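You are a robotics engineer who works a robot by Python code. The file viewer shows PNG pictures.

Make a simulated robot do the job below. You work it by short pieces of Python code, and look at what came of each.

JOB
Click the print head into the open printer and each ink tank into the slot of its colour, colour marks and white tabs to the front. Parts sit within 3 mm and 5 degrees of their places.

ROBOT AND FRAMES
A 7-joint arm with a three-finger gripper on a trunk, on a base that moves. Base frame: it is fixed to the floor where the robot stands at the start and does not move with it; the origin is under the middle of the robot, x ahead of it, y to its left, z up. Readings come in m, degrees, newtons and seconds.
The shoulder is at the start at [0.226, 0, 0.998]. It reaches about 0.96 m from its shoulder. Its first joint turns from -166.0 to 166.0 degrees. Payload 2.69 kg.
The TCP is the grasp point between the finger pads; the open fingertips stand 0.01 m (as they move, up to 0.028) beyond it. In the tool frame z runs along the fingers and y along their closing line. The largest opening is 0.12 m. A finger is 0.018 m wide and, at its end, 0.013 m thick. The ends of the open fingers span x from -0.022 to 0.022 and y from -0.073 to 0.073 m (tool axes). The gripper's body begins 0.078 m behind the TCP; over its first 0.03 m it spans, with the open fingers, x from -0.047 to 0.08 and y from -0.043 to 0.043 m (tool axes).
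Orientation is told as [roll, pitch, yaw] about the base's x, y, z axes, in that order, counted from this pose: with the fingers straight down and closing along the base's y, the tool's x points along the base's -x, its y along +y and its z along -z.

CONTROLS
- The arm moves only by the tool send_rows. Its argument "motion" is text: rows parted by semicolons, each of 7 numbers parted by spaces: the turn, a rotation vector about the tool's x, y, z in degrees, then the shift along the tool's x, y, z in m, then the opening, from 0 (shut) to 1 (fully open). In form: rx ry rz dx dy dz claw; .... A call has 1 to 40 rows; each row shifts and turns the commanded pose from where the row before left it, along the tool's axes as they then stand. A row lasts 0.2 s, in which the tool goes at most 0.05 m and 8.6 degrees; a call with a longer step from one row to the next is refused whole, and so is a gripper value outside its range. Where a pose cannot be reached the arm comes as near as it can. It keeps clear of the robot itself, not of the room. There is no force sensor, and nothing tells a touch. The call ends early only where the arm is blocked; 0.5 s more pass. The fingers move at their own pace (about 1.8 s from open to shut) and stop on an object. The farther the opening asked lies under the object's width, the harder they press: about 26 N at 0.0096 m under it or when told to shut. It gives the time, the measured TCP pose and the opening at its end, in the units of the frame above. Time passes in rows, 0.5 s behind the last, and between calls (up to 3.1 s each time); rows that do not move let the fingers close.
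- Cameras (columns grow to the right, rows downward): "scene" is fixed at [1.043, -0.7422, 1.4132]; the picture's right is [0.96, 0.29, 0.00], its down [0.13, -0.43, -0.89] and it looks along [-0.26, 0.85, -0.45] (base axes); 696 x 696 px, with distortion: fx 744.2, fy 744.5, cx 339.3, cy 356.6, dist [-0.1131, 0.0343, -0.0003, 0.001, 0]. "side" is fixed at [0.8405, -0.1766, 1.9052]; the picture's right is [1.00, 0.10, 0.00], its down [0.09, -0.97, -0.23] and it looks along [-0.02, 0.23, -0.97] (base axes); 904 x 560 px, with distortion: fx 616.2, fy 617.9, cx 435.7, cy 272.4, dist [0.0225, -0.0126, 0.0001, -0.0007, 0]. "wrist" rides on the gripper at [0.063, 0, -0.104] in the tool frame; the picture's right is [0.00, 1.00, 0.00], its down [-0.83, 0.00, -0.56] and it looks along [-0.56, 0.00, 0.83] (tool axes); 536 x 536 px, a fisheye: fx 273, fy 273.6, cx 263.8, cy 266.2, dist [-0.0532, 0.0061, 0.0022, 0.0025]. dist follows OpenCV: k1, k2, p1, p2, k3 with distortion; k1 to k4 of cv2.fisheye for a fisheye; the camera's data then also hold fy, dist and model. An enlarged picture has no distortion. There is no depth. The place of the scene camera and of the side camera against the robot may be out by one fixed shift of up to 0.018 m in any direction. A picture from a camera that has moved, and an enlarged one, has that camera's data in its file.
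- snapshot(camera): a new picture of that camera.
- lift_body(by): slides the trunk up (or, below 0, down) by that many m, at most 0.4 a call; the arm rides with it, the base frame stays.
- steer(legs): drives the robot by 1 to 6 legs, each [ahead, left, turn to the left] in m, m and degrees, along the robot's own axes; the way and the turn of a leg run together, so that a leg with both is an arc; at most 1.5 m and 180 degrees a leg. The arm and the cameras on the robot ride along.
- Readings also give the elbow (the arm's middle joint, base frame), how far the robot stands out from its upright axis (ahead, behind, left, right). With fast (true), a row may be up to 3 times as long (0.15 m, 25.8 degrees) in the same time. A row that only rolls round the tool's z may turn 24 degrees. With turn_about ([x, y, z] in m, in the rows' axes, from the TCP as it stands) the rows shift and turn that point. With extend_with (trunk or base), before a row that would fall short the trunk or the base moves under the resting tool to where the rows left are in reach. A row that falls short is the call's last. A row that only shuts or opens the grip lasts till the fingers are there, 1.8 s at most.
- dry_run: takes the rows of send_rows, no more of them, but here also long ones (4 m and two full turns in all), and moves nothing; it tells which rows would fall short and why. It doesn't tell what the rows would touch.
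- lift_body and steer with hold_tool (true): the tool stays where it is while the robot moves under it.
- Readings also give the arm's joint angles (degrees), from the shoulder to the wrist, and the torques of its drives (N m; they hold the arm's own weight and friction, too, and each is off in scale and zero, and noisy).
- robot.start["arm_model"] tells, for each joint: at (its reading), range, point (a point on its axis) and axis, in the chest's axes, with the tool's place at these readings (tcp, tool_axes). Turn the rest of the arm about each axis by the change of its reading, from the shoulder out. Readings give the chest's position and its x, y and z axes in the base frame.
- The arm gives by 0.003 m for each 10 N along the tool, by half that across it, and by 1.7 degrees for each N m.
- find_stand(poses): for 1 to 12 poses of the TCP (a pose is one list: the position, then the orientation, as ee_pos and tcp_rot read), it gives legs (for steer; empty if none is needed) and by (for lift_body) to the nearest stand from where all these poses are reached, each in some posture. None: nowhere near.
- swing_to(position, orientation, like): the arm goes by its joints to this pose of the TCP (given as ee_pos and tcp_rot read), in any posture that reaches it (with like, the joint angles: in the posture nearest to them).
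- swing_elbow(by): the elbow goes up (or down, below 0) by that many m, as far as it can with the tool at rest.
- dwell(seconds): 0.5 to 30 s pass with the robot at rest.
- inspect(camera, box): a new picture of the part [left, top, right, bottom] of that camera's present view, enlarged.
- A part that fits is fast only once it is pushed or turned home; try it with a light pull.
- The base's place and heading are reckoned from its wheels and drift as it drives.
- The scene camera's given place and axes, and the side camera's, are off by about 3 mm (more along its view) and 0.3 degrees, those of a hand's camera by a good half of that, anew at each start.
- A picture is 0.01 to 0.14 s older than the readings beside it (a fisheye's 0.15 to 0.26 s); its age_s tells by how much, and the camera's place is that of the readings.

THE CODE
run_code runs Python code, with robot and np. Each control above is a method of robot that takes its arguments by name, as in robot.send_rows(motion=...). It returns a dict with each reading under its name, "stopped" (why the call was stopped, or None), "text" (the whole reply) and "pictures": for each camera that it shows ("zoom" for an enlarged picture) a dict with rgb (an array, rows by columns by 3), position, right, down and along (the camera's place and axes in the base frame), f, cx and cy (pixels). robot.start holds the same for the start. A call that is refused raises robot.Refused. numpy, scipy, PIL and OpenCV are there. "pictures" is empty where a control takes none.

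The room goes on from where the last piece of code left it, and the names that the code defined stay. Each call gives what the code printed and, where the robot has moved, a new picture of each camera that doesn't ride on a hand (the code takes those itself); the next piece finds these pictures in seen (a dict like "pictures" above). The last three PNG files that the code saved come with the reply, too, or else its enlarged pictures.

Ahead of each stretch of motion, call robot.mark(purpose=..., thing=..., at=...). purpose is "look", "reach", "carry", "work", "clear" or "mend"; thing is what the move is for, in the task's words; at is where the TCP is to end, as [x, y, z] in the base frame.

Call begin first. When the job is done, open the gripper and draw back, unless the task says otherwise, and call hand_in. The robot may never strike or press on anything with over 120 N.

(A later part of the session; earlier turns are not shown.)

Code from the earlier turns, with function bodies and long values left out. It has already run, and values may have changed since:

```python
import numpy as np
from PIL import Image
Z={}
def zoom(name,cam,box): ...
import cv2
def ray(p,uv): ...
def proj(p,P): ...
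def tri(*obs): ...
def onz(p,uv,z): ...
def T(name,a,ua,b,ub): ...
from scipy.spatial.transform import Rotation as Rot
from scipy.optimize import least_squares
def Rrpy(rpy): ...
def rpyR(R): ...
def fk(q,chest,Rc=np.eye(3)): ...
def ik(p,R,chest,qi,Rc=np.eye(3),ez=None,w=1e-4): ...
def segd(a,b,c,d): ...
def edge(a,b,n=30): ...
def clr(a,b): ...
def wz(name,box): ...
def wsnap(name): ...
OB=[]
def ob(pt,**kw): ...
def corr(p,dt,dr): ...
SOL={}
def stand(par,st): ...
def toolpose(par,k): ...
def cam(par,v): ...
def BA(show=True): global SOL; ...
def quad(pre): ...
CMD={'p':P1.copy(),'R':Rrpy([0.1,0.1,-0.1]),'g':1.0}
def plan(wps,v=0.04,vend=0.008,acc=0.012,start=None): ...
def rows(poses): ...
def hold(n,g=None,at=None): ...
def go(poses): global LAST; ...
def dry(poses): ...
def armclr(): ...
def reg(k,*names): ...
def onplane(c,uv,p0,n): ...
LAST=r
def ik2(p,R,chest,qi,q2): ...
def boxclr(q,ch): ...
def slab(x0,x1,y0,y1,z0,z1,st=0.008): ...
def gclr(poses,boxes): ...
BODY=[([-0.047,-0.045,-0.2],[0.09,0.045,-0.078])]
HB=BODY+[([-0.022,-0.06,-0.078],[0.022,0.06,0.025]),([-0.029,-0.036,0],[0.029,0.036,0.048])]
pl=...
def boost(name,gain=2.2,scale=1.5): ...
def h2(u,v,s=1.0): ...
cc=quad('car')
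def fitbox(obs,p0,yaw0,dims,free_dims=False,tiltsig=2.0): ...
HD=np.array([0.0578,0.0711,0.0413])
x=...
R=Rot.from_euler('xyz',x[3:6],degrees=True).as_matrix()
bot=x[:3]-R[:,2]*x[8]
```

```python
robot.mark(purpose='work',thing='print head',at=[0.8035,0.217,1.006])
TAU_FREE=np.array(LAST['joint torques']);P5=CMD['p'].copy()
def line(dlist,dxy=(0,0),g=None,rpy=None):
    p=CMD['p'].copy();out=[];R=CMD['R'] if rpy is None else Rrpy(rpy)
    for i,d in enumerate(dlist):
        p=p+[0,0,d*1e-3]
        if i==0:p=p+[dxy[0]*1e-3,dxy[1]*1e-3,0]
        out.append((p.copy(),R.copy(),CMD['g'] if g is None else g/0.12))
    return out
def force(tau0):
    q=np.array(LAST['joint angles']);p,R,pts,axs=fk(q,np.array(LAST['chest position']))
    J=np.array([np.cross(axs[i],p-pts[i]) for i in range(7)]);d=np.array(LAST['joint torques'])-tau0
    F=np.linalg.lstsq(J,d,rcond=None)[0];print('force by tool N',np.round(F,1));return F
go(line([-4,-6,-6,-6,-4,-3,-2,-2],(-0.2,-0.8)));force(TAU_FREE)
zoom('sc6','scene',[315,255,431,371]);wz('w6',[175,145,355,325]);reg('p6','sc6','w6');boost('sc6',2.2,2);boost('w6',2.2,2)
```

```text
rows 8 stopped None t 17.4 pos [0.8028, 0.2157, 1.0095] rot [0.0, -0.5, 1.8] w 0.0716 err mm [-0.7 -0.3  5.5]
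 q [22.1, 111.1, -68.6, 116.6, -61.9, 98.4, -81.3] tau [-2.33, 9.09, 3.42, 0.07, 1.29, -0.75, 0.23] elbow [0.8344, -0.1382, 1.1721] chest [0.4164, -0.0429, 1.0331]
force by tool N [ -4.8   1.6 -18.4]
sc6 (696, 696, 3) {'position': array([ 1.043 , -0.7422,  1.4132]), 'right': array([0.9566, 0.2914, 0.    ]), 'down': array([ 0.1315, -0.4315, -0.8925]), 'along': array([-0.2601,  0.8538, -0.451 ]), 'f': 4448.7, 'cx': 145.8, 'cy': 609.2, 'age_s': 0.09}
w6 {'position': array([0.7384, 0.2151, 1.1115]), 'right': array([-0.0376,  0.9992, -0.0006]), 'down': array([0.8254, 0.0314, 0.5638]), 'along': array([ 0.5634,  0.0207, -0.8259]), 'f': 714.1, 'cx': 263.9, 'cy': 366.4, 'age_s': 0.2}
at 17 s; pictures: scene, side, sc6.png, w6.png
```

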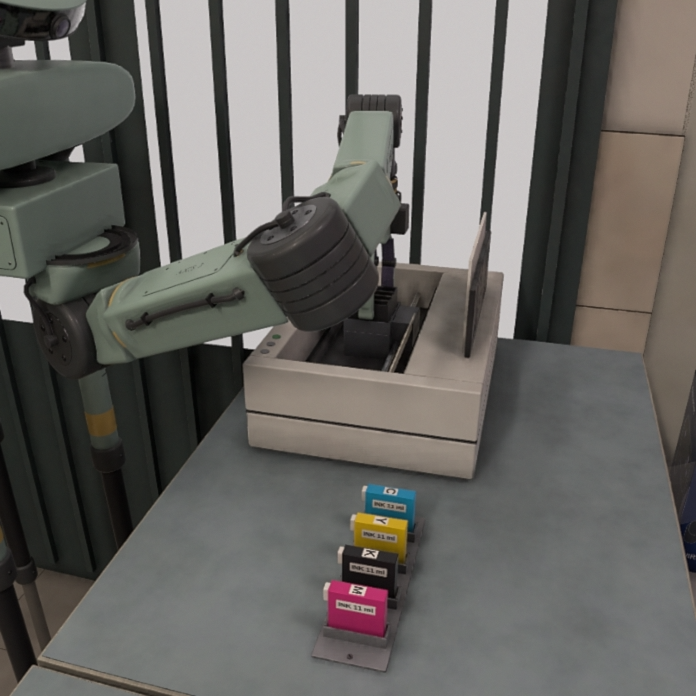

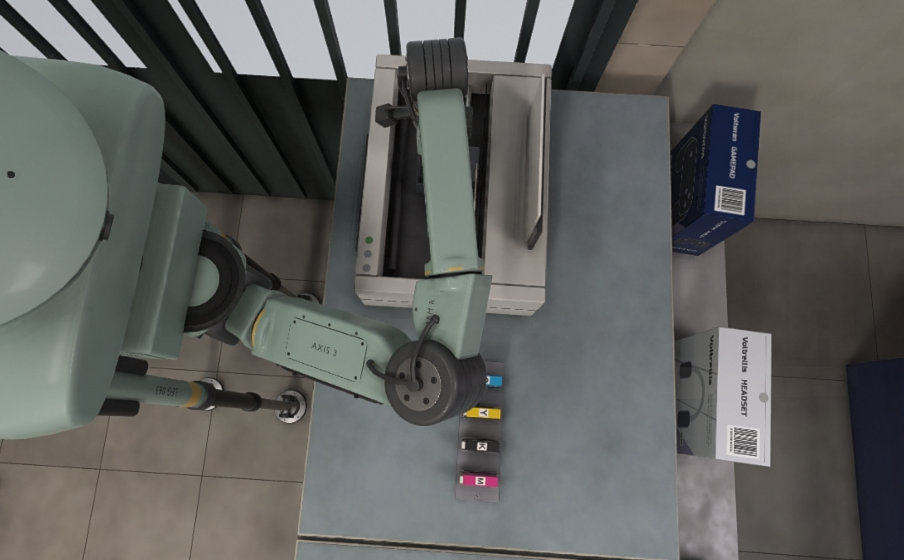

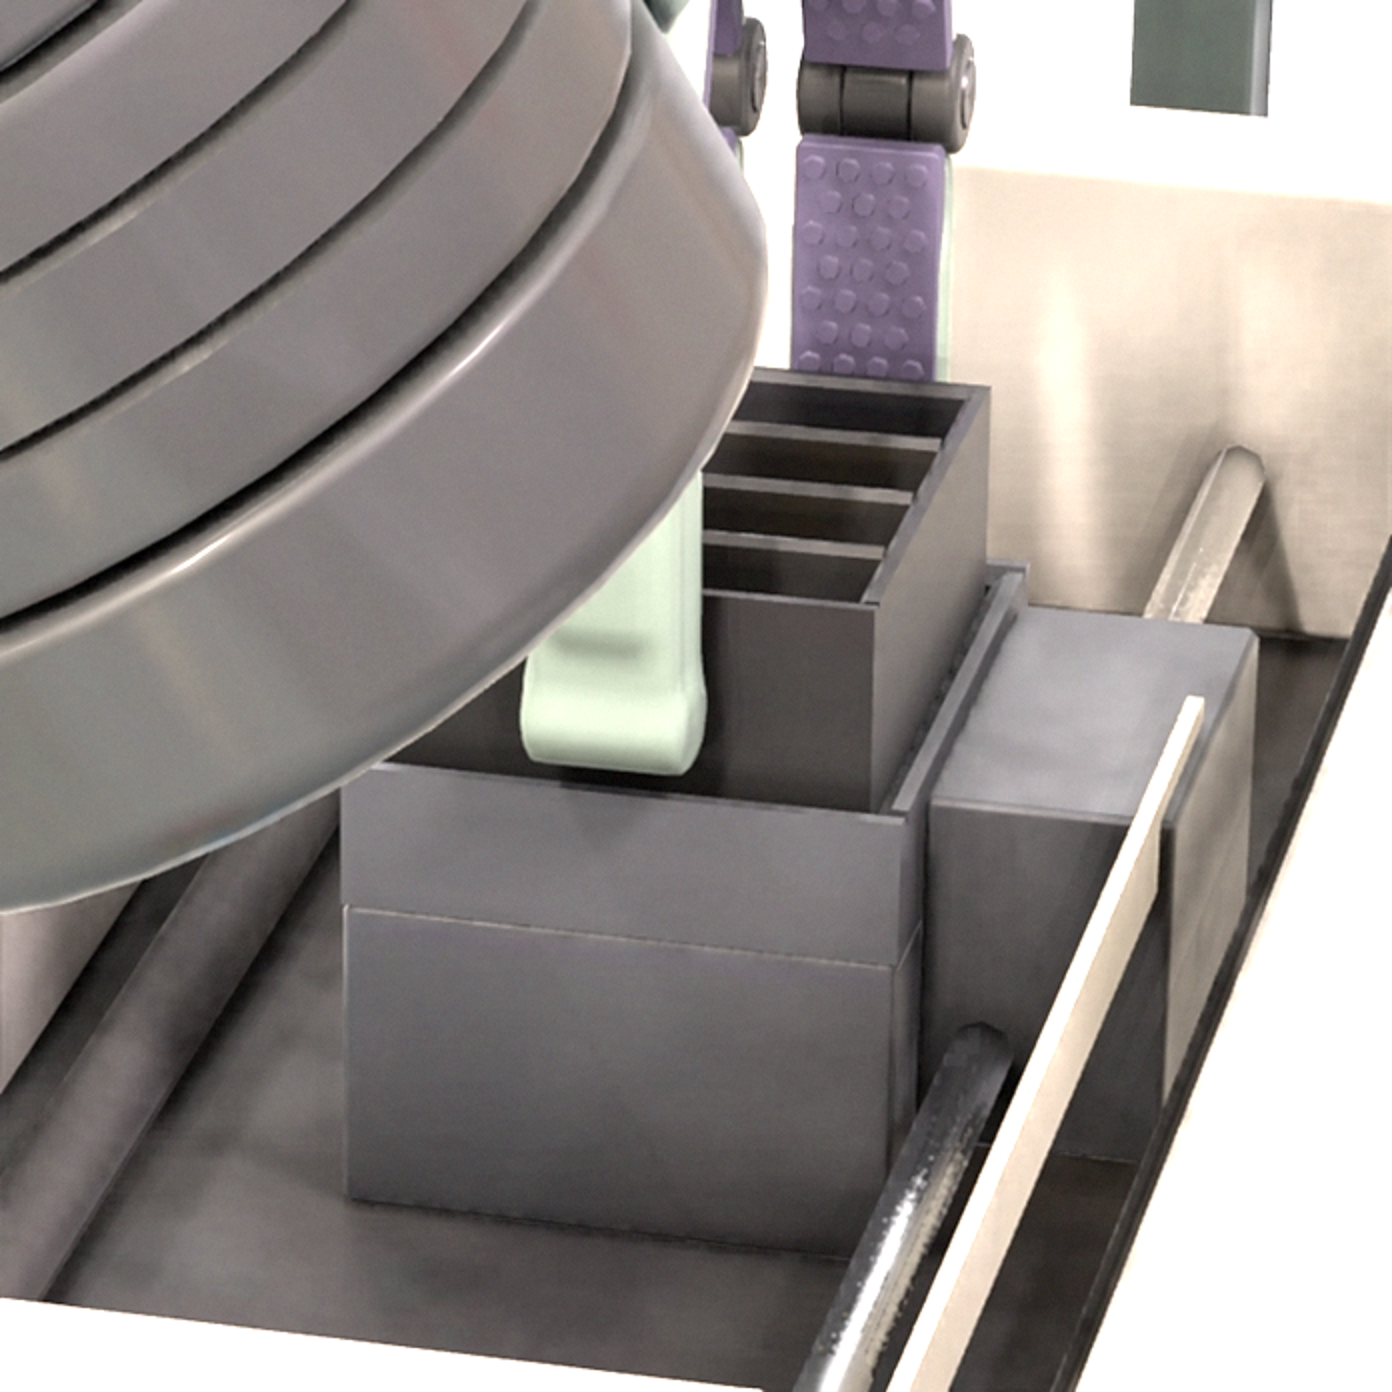

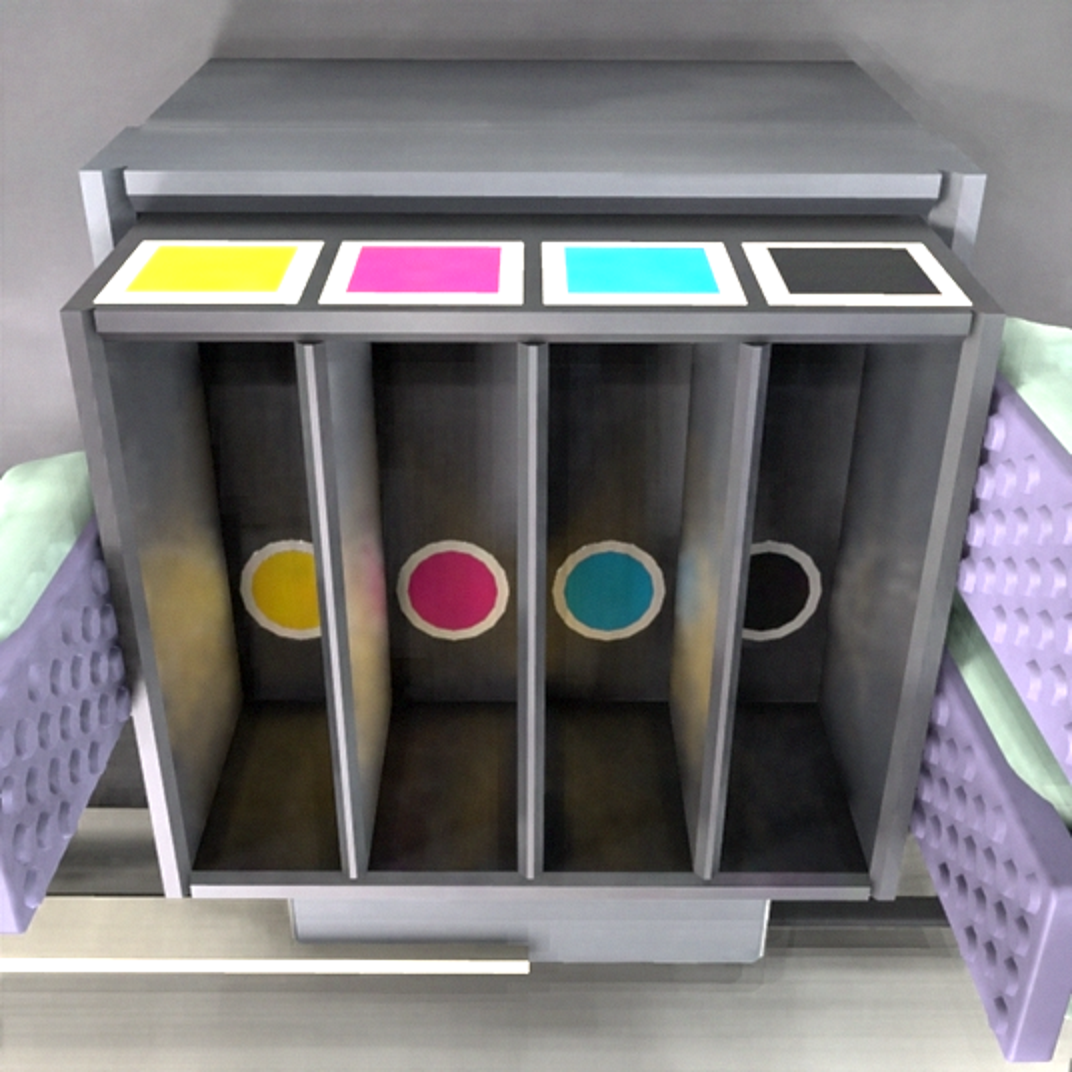

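```python
ob('car_nf',w6=h2(80,170));ob('car_ff',w6=h2(986,174));ob('car_nb',sc6=h2(901,823));ob('car_fb',sc6=h2(1027,563))
ob('h6_nb',w6=h2(166,896),sc6=h2(876,610));ob('h6_fb',w6=h2(894,900),sc6=h2(990,386))
BA(False);cc=quad('car')
HD=np.array([0.0578,0.0714,0.0404])
x6=fitbox([('w6',h2(62,310),(-1,-1,0)),('w6',h2(1004,314),(-1,1,0)),('w6',h2(166,896),(1,-1,0)),('w6',h2(894,900),(1,1,0)),
 ('sc6',h2(876,610),(1,-1,0)),('sc6',h2(990,386),(1,1,0))],[0.803,0.217,1.0],1.9,HD)
print('bottom z',x6[2]-HD[2],'floor',quad('gold')[2],(x6[:3]-cc)*1000,toolpose(SOL,'p6')[0],CMD['p'])
```

```text
car [0.8034 0.2173 0.9777] size 0.0667 0.0799 yaw 1.81 1.78
top centre [0.8035 0.2171 1.0024] rpy [ 0.2346 -0.3024  1.7922] dims [0.0578 0.0714 0.0404] res [-0.3  0.  -0.3 -0.   0.6 -0.7 -0.4 -0.6 -0.1 -0.6  1.3 -0.7]
gold [0.8184 0.2175 0.9599] size 0.012 0.0494 yaw 3.04 1.89
bottom z 0.9619741557488468 floor 0.9598939903663337 [ 0.0631 -0.2046 24.6782] [0.8031 0.2163 1.009 ] [0.8035 0.216  1.004 ]
at 17 s; pictures: none, as the robot has not moved
```

```python
go(line([-2,-2]));force(TAU_FREE)
zoom('sc7','scene',[315,255,431,371]);wz('w7',[175,145,355,325]);reg('p7','sc7','w7');boost('sc7',2.2,2);boost('w7',2.2,2)
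def shift(a,b,uv,h=14,s=30):
    A=cv2.cvtColor(Z[a]['rgb'],cv2.COLOR_RGB2GRAY).astype(np.float32);B=cv2.cvtColor(Z[b]['rgb'],cv2.COLOR_RGB2GRAY).astype(np.float32)
    u,v=int(round(uv[0])),int(round(uv[1]));Tm=A[v-h:v+h+1,u-h:u+h+1];Bp=cv2.copyMakeBorder(B,60,60,60,60,cv2.BORDER_REPLICATE)
    m=cv2.matchTemplate(Bp[v+60-h-s:v+60+h+s+1,u+60-h-s:u+60+h+s+1],Tm,cv2.TM_CCOEFF_NORMED);j,i=np.unravel_index(m.argmax(),m.shape)
    def sub(a,b,c):return 0.5*(a-c)/(a-2*b+c)
    di=sub(*m[j,i-1:i+2]) if 0<i<2*s else 0;dj=sub(*m[j-1:j+2,i]) if 0<j<2*s else 0
    return np.array([i+di-s,j+dj-s]),round(float(m.max()),2)
print('head corner px',shift('sc6','sc7',(495,193)),shift('sc6','sc7',(438,305)),'finger',shift('sc6','sc7',(440,110)),'carriage',shift('sc6','sc7',(600,352)),'(0.27 mm/px)')
print('in hand',shift('w6','w7',(226,295),30),shift('w6','w7',(265,165),20))
```

```text
rows 2 stopped None t 18.1 pos [0.8034, 0.2163, 1.0078] rot [0.1, -0.7, 1.8] w 0.0716 err mm [-0.1  0.3  7.8]
 q [22.1, 111.0, -68.6, 116.7, -62.1, 98.3, -81.3] tau [-1.78, 7.8, 1.56, 1.43, 1.21, -1.04, 0.23] elbow [0.8344, -0.1382, 1.1721] chest [0.416, -0.0431, 1.0333]
force by tool N [ -4.7   1.1 -24.7]
sc7 (696, 696, 3) {'position': array([ 1.043 , -0.7422,  1.4132]), 'right': array([0.9566, 0.2914, 0.    ]), 'down': array([ 0.1315, -0.4315, -0.8925]), 'along': array([-0.2601,  0.8538, -0.451 ]), 'f': 4448.7, 'cx': 145.8, 'cy': 609.2, 'age_s': 0.072}
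w7 {'position': array([0.7388, 0.2132, 1.1097]), 'right': array([-0.0356,  0.9994,  0.0011]), 'down': array([0.8246, 0.0287, 0.5651]), 'along': array([ 0.5647,  0.0211, -0.8251]), 'f': 714.1, 'cx': 263.9, 'cy': 366.4, 'age_s': 0.216}
head corner px (array([0.5701, 2.0858]), 0.99) (array([0.9502, 2.3189]), 0.97) finger (array([ 7.9263, 19.1399]), 0.83) carriage (array([0.0134, 0.0222]), 1.0) (0.27 mm/px)
in hand (array([-0.0246, -0.1623]), 0.99) (array([-0.0351,  1.1787]), 1.0)
at 18 s; pictures: scene, side, sc7.png, w7.png
```

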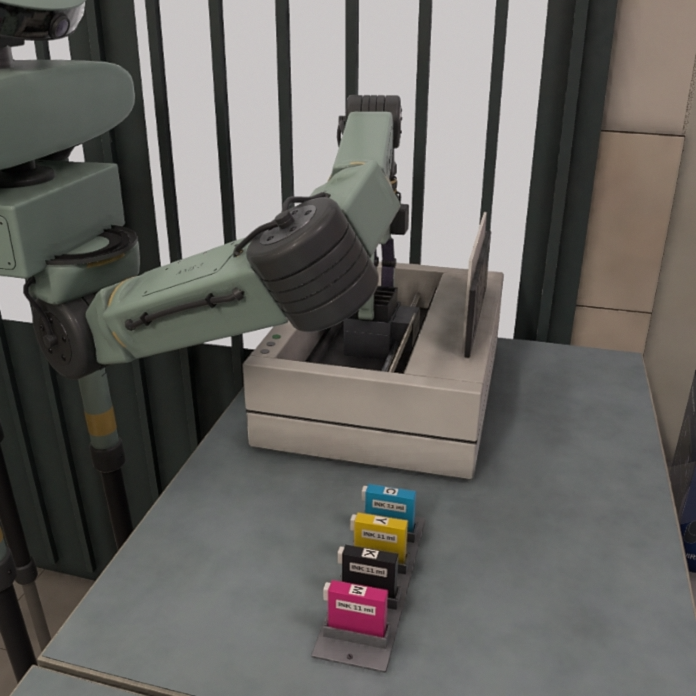

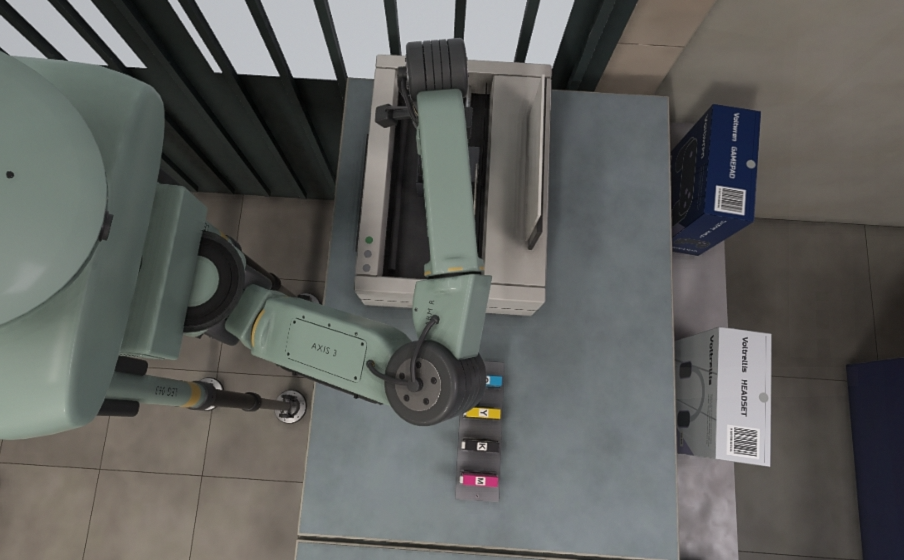

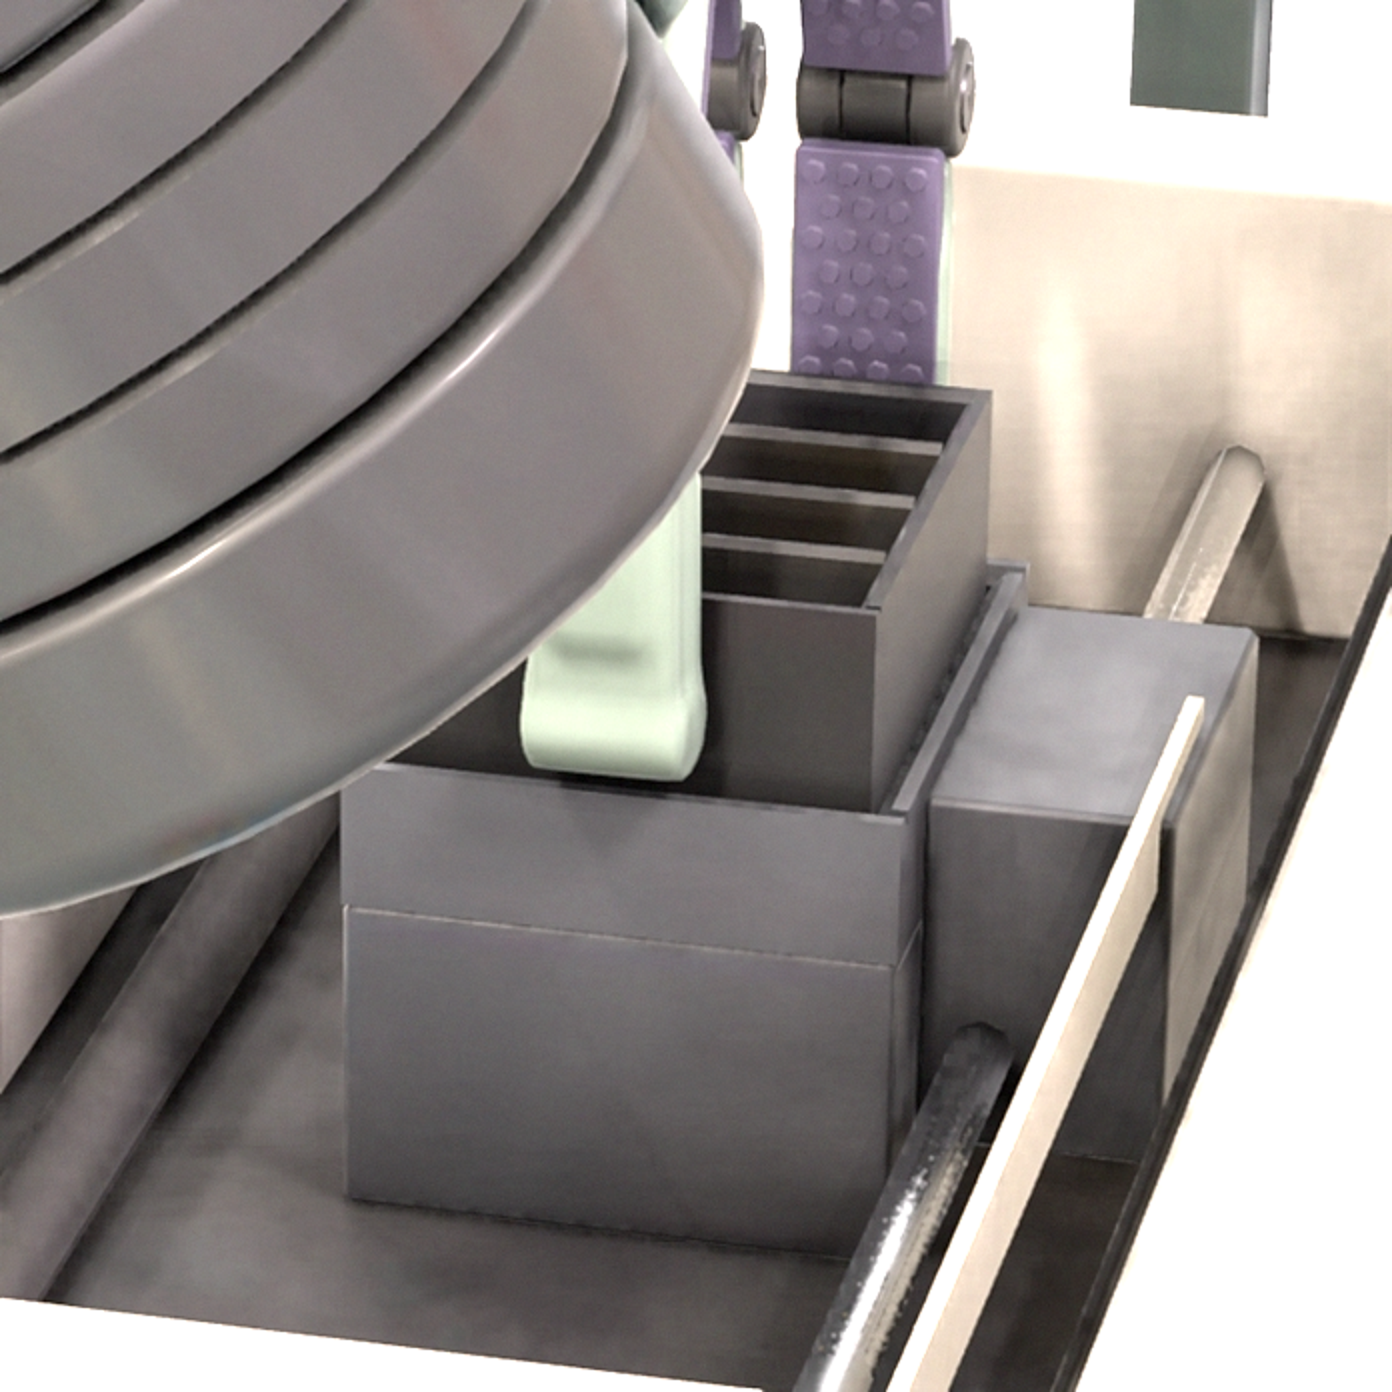

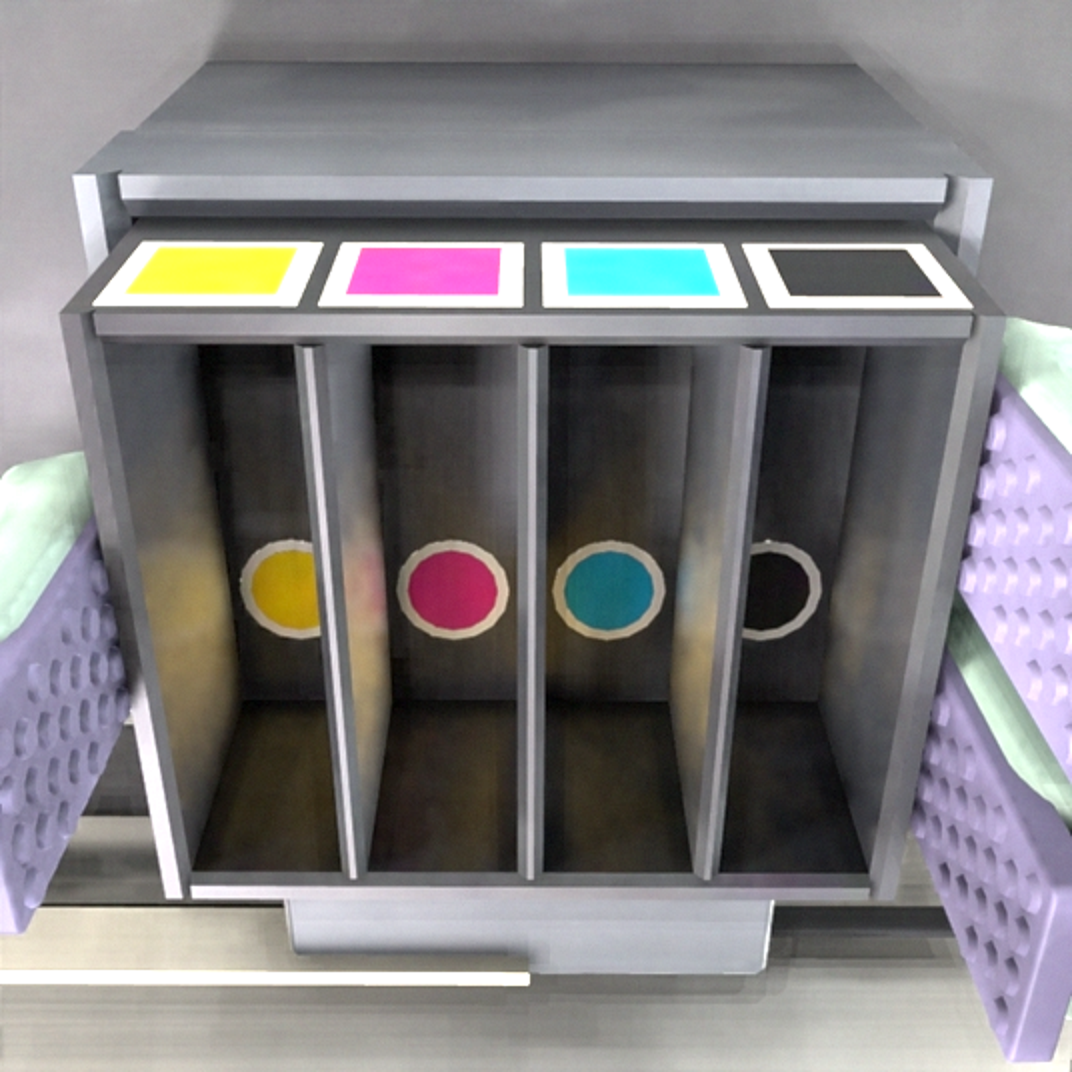

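```python
go(line([5,5,3]));force(TAU_FREE)
zoom('sc8','scene',[315,255,431,371]);wz('w8',[175,145,355,325]);reg('p8','sc8','w8');boost('sc8',2.2,1);boost('w8',2.2,1)
print('head corner px',shift('sc7','sc8',(495,195)),shift('sc7','sc8',(438,307)),'knuckle',shift('sc7','sc8',(470,50),20),'(0.27 mm/px)')
```

```text
rows 3 stopped None t 18.8 pos [0.8035, 0.2164, 1.0078] rot [0.0, -0.6, 1.8] w 0.0716 err mm [ 0.   0.4 -5.2]
 q [22.2, 111.1, -68.3, 116.8, -61.8, 98.4, -81.2] tau [-1.51, 14.29, 11.77, -5.26, 0.84, -0.34, 0.1] elbow [0.837, -0.1368, 1.1738] chest [0.4176, -0.0411, 1.0315]
force by tool N [-2.2  0.6  9.4]
sc8 (696, 696, 3) {'position': array([ 1.043 , -0.7422,  1.4132]), 'right': array([0.9566, 0.2914, 0.    ]), 'down': array([ 0.1315, -0.4315, -0.8925]), 'along': array([-0.2601,  0.8538, -0.451 ]), 'f': 4448.7, 'cx': 145.8, 'cy': 609.2, 'age_s': 0.088}
w8 {'position': array([0.7391, 0.2139, 1.1111]), 'right': array([-0.0368,  0.9993, -0.0006]), 'down': array([0.8245, 0.0306, 0.5651]), 'along': array([ 0.5646,  0.0204, -0.8251]), 'f': 714.1, 'cx': 263.9, 'cy': 366.4, 'age_s': 0.198}
head corner px (array([0.2698, 0.1015]), 1.0) (array([ 0.3687, -0.1911]), 0.99) knuckle (array([0.0066, 0.9403]), 1.0) (0.27 mm/px)
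at 19 s; pictures: scene, side, sc8.png, w8.png
```

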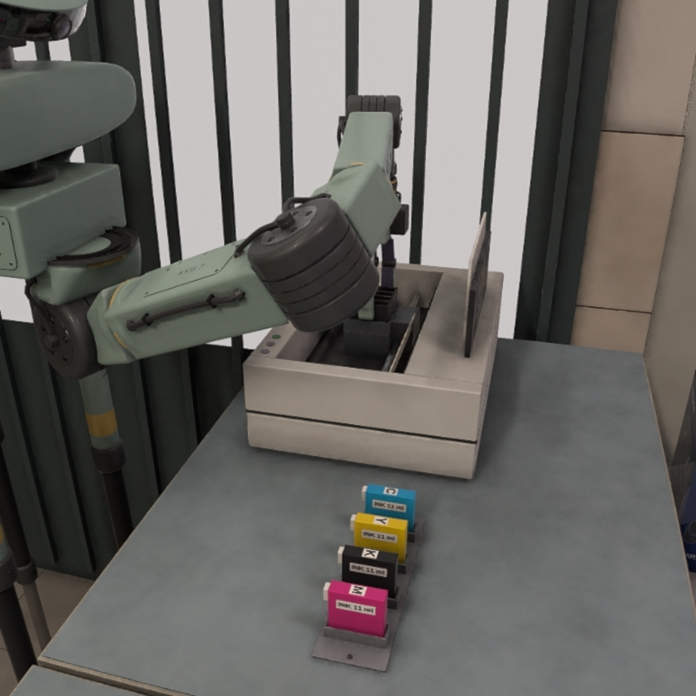

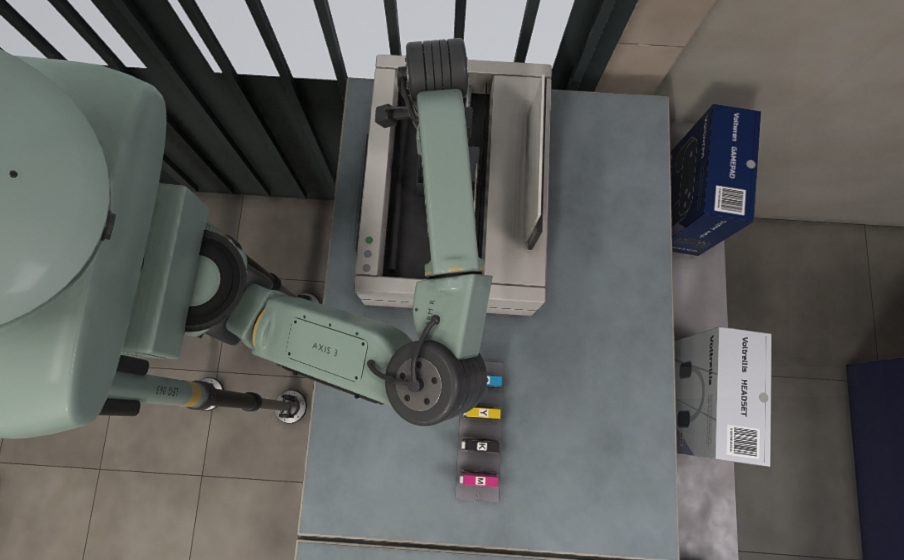

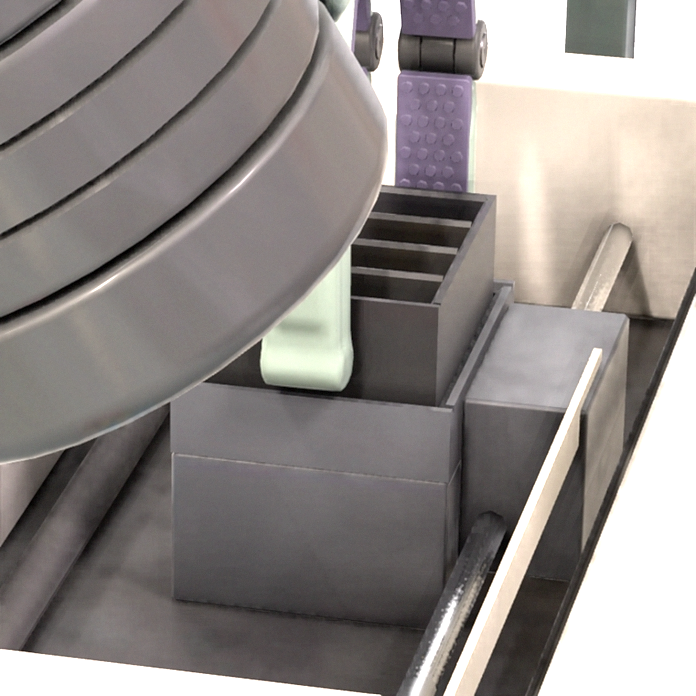

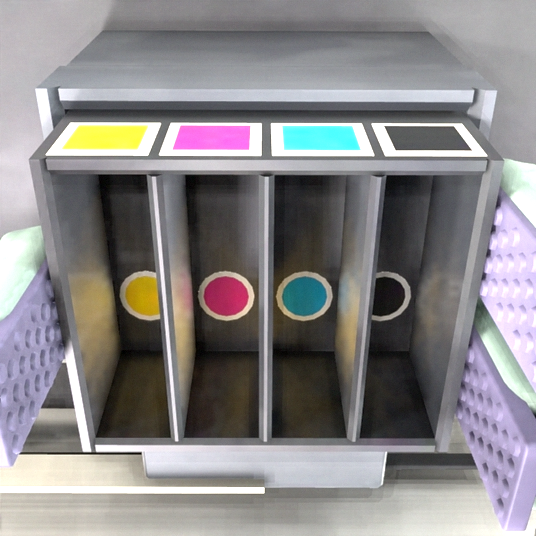

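```python
c=cam(SOL,'w6');Rh=Rot.from_euler('z',1.8,degrees=True).as_matrix()
for d in(0.030,0.032,0.034,0.036):
    print(d,[np.round(Rh.T@(onz(c,h2(*uv)[:2],x6[2]-d)-x6[:3])*1000,1) for uv in[(453,590),(609,591),(600,701)]])
TK={k:quad(k) for k in'CYKM'}
robot.mark(purpose='clear',thing='print head',at=[0.8035,0.216,1.05])
pl=hold(1,0.086)
st={'p':CMD['p'],'R':CMD['R'],'g':0.086/0.12}
Y=TK['Y']
pl2=plan([([0.804,0.212,1.045],[0,0,1.85],0.086),([0.825,0.13,1.062],None,0.07),([0.87,-0.02,1.055],),([0.905,-0.135,1.02],[0,0,2.4],0.034),([Y[0],Y[1],0.968],[0,0,2.4],0.034)],start=st,v=0.045)
FB=BODY+[([-0.022,-0.06,-0.078],[0.022,0.06,0.028])]
print(gclr(pl2,FB));dry(pl+pl2)
```

```text
0.03 [array([ 11.1,  -8.4, -30. ]), array([ 11.2,   8.5, -30. ]), array([ 25.4,   8. , -30. ])]
0.032 [array([ 12.2,  -8.6, -32. ]), array([ 12.3,   8.7, -32. ]), array([ 26.7,   8.1, -32. ])]
0.034 [array([ 13.3,  -8.7, -34. ]), array([ 13.4,   8.8, -34. ]), array([ 28. ,   8.2, -34. ])]
0.036 [array([ 14.4,  -8.8, -36. ]), array([ 14.4,   8.9, -36. ]), array([ 29.3,   8.3, -36. ])]
C [ 0.9092 -0.1146  0.9188] size 0.0522 0.0139 yaw 2.39 3.82
Y [ 0.9107 -0.1643  0.9185] size 0.0522 0.0144 yaw 2.41 3.87
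K [ 0.9123 -0.2144  0.9186] size 0.0522 0.0134 yaw 2.37 4.15
M [ 0.9139 -0.2643  0.9184] size 0.0526 0.0136 yaw 2.24 4.97
[56. 64. 64. 60. 47. 44. 42. 39. 32. 40. 63. 81. 91. 96. 98.]
16 every row is in reach
at 19 s; pictures: scene, side
```

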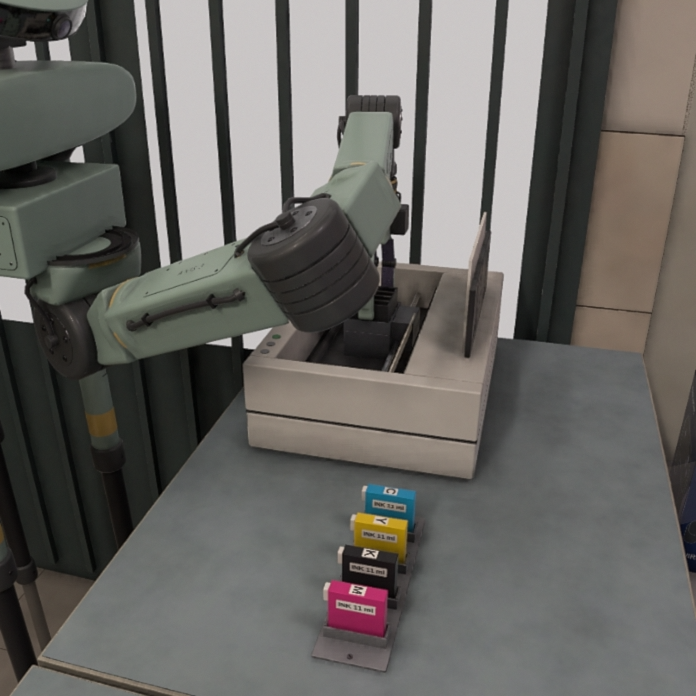

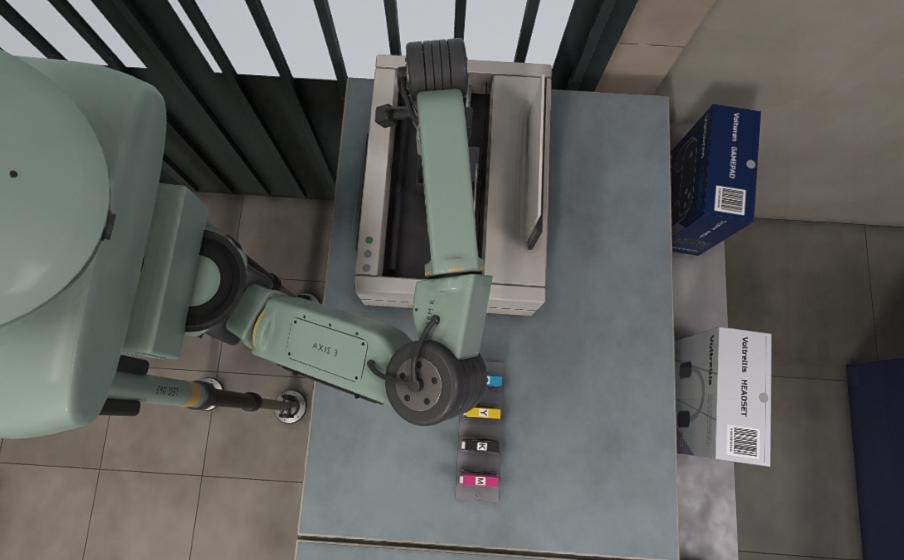

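```python
robot.mark(purpose='clear',thing='print head',at=[0.8035,0.216,1.013])
go(hold(1,0.086))
robot.mark(purpose='reach',thing='yellow ink tank',at=[Y[0],Y[1],0.933])
go(pl2)
wz('w9',[165,120,365,320]);zoom('sc9','scene',[290,400,490,600]);zoom('side9','side',[400,120,495,215]);reg('p9','w9','sc9','side9');boost('side9',2,1.5);boost('w9',1.2,2)
```

```text
rows 1 stopped None t 19.8 pos [0.8019, 0.2174, 1.0118] rot [-0.2, -0.2, 1.8] w 0.086 err mm [-1.6  1.4 -1.2]
 q [21.9, 111.3, -68.2, 116.1, -61.2, 98.9, -81.3] tau [-0.49, 12.4, 8.29, -4.04, 0.12, 0.03, 0.14] elbow [0.8341, -0.1296, 1.1754] chest [0.4165, -0.0419, 1.0323]
rows 15 stopped None t 23.3 pos [0.9079, -0.1633, 0.9664] rot [0.2, -0.2, 2.4] w 0.0342 err mm [-2.8187  1.0209 -1.6   ]
 q [77.1, 101.9, -71.2, 115.7, -70.8, 101.0, -140.0] tau [0.15, 14.26, 9.09, -2.15, -0.08, 0.01, 0.15] elbow [0.626, -0.3753, 1.1199] chest [0.4171, -0.0413, 1.0349]
w9 {'position': array([ 0.8441, -0.1661,  1.0703]), 'right': array([-0.0473,  0.9988,  0.0021]), 'down': array([0.8289, 0.038 , 0.5582]), 'along': array([ 0.5575,  0.0282, -0.8297]), 'f': 608.0, 'cx': 264.2, 'cy': 399.4, 'age_s': 0.207}
sc9 (696, 696, 3) {'position': array([ 1.043 , -0.7422,  1.4132]), 'right': array([0.9566, 0.2914, 0.    ]), 'down': array([ 0.1315, -0.4315, -0.8925]), 'along': array([-0.2601,  0.8538, -0.451 ]), 'f': 2539.7, 'cx': 172.1, 'cy': -148.4, 'age_s': 0.097}
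side9 (564, 904, 3) {'position': array([ 0.8405, -0.1766,  1.9052]), 'right': array([0.9953, 0.0972, 0.    ]), 'down': array([ 0.0946, -0.969 , -0.228 ]), 'along': array([-0.0222,  0.2269, -0.9737]), 'f': 3677.9, 'cx': 381.3, 'cy': 905.7, 'age_s': 0.084}
at 23 s; pictures: scene, side, sc9.png, side9.png, w9.png
```

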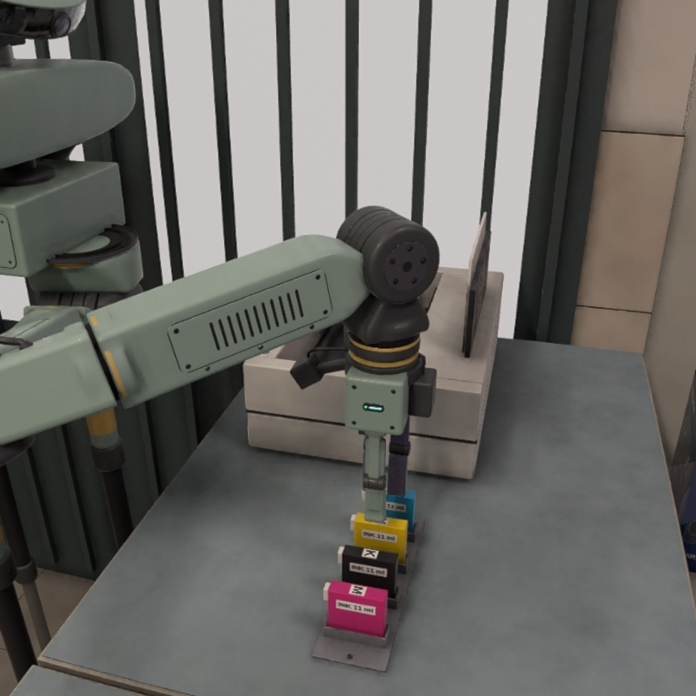

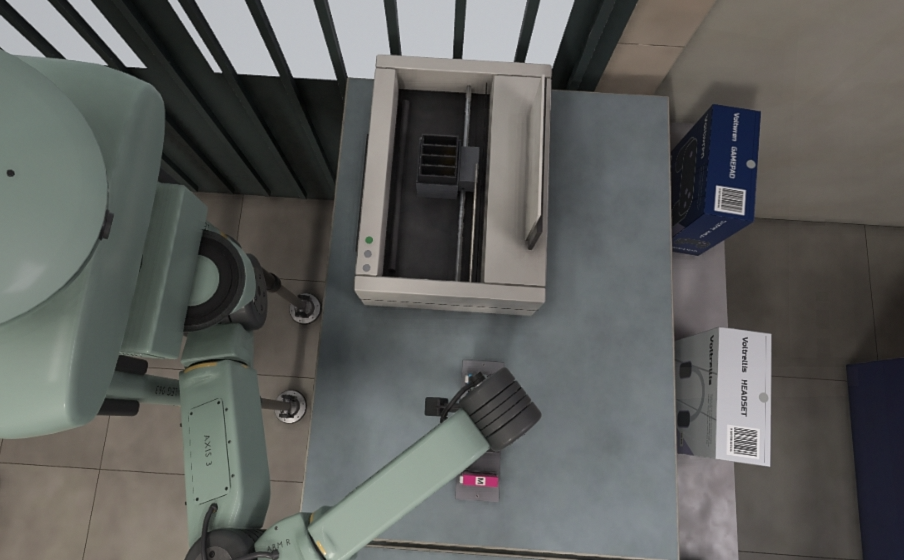

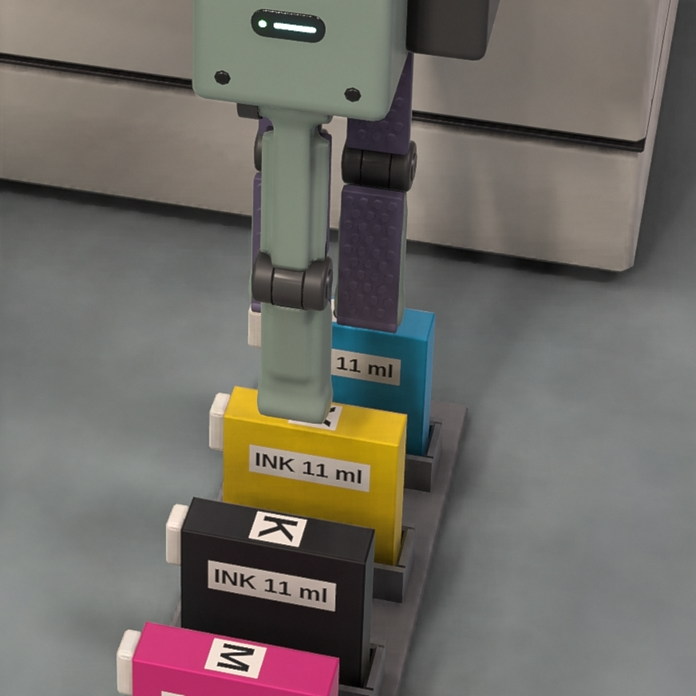

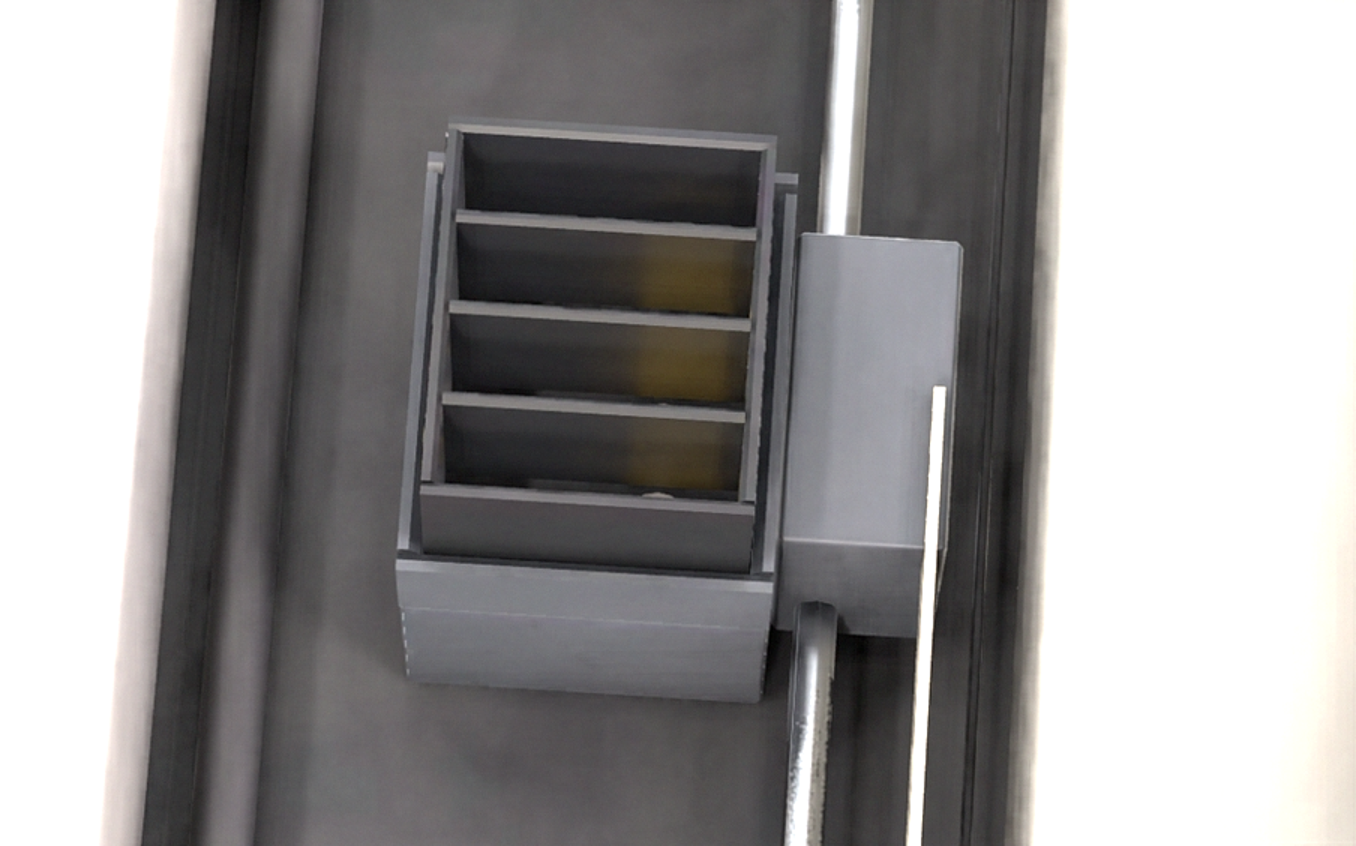

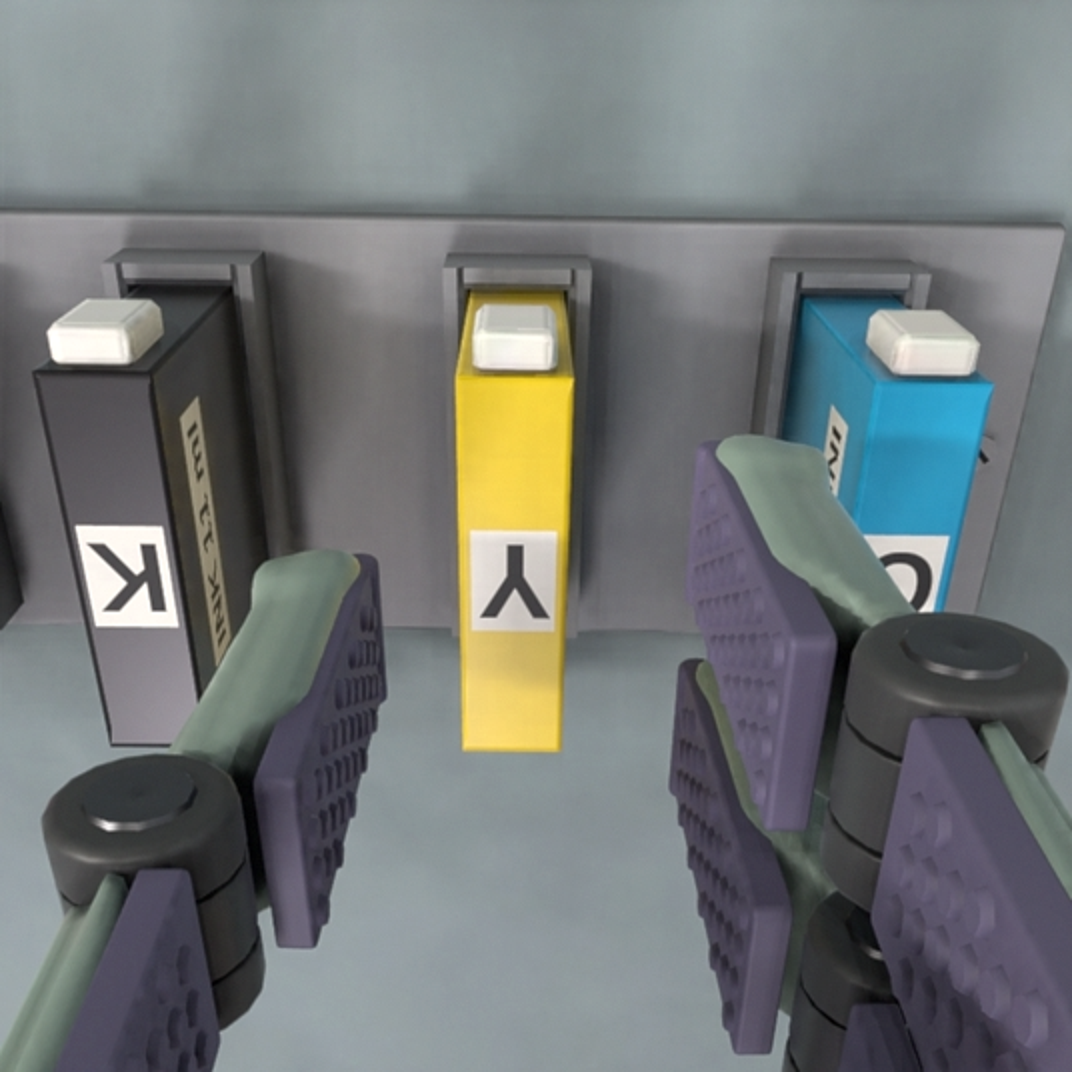

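```python
def h15(u,v,s=1.0): return ((u-0.25)/1.5,(v-0.25)/1.5,s)
ob('Y_nf',w9=h2(455,376,1.5));ob('Y_ff',w9=h2(575,377,1.5));ob('Y_nb',w9=h2(462,751,1.5));ob('Y_fb',w9=h2(562,752,1.5))
ob('K_nf',w9=h2(34,372,1.5));ob('K_ff',w9=h2(153,374,1.5));ob('K_nb',w9=h2(109,746,1.5))
ob('C_nf',w9=h2(875,381,1.5));ob('C_ff',w9=h2(992,382,1.5))
ob('t_sbl',sc9=(222.5,77.5));ob('t_sbr',sc9=(352,95));ob('t_led',sc9=(262.5,23))
ob('H_ff',side9=h15(449,117));ob('H_fb',side9=h15(777,136),sc8=(495.5,195.2));ob('H_nb',side9=h15(754,510,2),sc8=(438.5,307));ob('H_nf',side9=h15(420,490,2))
ob('H_ff',w8=(502,158));ob('H_nf',w8=(30.5,156));ob('H_nb',w8=(82,451));ob('H_fb',w8=(447,452))
BA()
TK={k:quad(k) for k in'CYKM'};HC=quad('H');quad('car')
tp,R=toolpose(SOL,'p9');print(tp,rpyR(R),CMD['p'])
c=cam(SOL,'w9')
for uv,y in[((378,558),-0.0171),((385,697),-0.0171),((698,445),0.0171),((688,600),0.0171),((680,665),0.0171),((671,790),0.0171)]:print('tip',R.T@(onplane(c,h2(*uv)[:2],tp+R@[0,y,0],R[:,1])-tp))
c=cam(SOL,'sc9')
for uv in[(337,322),(396,331)]:print('tip',R.T@(onplane(c,uv,tp+R@[0,0.0171,0],R[:,1])-tp))
```

```text
shift [-2.1011 -0.5976 -8.1831]
scene [-1.7409  2.6587 -1.0369 -3.6735  2.4165 -6.4455]
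side [ 1.5315 -2.7295  0.3406  1.0677  2.557   1.1938]
wrist [-0.7068  0.3975  2.8256  3.1795  1.2442 -2.3193]
odo [ 3.7359 -0.7176  0.2921 -0.1153]
pose_p0 [ 0.035  -0.0072  0.2921  0.1807 -1.4272  0.1115]
pose_p1 [-0.9424  0.1217  0.2759  0.1523  0.5629  0.3924]
pose_p2 [-0.9302 -0.0089 -0.2533 -2.0428  0.2777 -1.2333]
pose_p3 [ 1.2014  0.0474  0.422   1.4558 -1.2527  0.2279]
pose_p4 [ 0.  0. -0.  0. -0. -0.]
pose_p5 [ 0.092  -1.5697  0.2658 -1.0361  0.0066  0.3827]
pose_p6 [ 0.4016  0.6072 -0.3181  0.2516  0.2012 -0.0892]
pose_p7 [-0. -0.  0.  0.  0. -0.]
pose_p8 [-0.0791  0.0347 -0.4375 -0.0561  0.183   0.1377]
pose_p9 [ 0.1863  0.1405 -0.2295 -0.111   1.7352  1.0305]
rms 0.4939622478286986 [('h_nf', 'side_head', array([0. , 2.4]))]
C [ 0.9087 -0.1149  0.9195] size 0.0522 0.0137 yaw 2.24 3.28
Y [ 0.9103 -0.1648  0.9195] size 0.0521 0.0142 yaw 2.04 2.83
K [ 0.9118 -0.2148  0.9196] size 0.0518 0.0137 yaw 1.93 2.89
M [ 0.9134 -0.2647  0.9194] size 0.0526 0.0136 yaw 2.21 4.92
H [0.8033 0.2169 1.0021] size 0.0579 0.0708 yaw 1.65 1.83
car [0.8033 0.2169 0.9779] size 0.0666 0.0798 yaw 1.75 1.76
[ 0.9081 -0.1632  0.9662] [ 0.1979 -0.1004  2.459 ] [ 0.9107 -0.1643  0.968 ]
tip [ 0.0082 -0.0171  0.0294]
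tip [-0.0084 -0.0171  0.0269]
tip [0.0241 0.0171 0.0203]
tip [0.0081 0.0171 0.0185]
tip [-0.0008  0.0171  0.0207]
tip [-0.017   0.0171  0.0198]
tip [-0.0041  0.0171  0.0268]
tip [-0.0218  0.0171  0.0269]
at 23 s; pictures: none, as the robot has not moved
```

```python
robot.mark(purpose='reach',thing='yellow ink tank',at=[0.9103,-0.1648,0.9325])
pl=plan([(CMD['p']+[0.0018,-0.0015,-0.014],[0,0,1.9]),(CMD['p']+[0.002,-0.0016,-0.0337],[0,0,1.9],0.026)])
pl+=hold(1,0.002,pl[-1])
go(pl);YG=CMD['p'].copy()
wz('w10',[195,170,335,310]);zoom('sc10','scene',[300,440,460,600]);reg('p10','w10','sc10');boost('w10',1.2,2)
```

```text
rows 4 stopped None t 25.0 pos [0.9101, -0.1652, 0.9333] rot [0.1, 0.0, 1.9] w 0.0137 err mm [-2.6187  0.7209 -1.    ]
 q [77.4, 99.5, -74.7, 117.3, -74.3, 98.7, -139.5] tau [-0.14, 14.8, 9.12, -1.86, 0.0, -0.01, 0.19] elbow [0.6265, -0.381, 1.1047] chest [0.4171, -0.0413, 1.0349]
w10 {'position': array([ 0.8477, -0.1677,  1.037 ]), 'right': array([-0.0365,  0.9993,  0.0021]), 'down': array([0.8302, 0.0291, 0.5567]), 'along': array([ 0.5563,  0.0222, -0.8307]), 'f': 967.5, 'cx': 263.0, 'cy': 371.3, 'age_s': 0.188}
sc10 (696, 696, 3) {'position': array([ 1.043 , -0.7422,  1.4132]), 'right': array([0.9566, 0.2914, 0.    ]), 'down': array([ 0.1315, -0.4315, -0.8925]), 'along': array([-0.2601,  0.8538, -0.451 ]), 'f': 3169.2, 'cx': 172.2, 'cy': -355.8, 'age_s': 0.077}
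at 25 s; pictures: scene, side, sc10.png, w10.png
```

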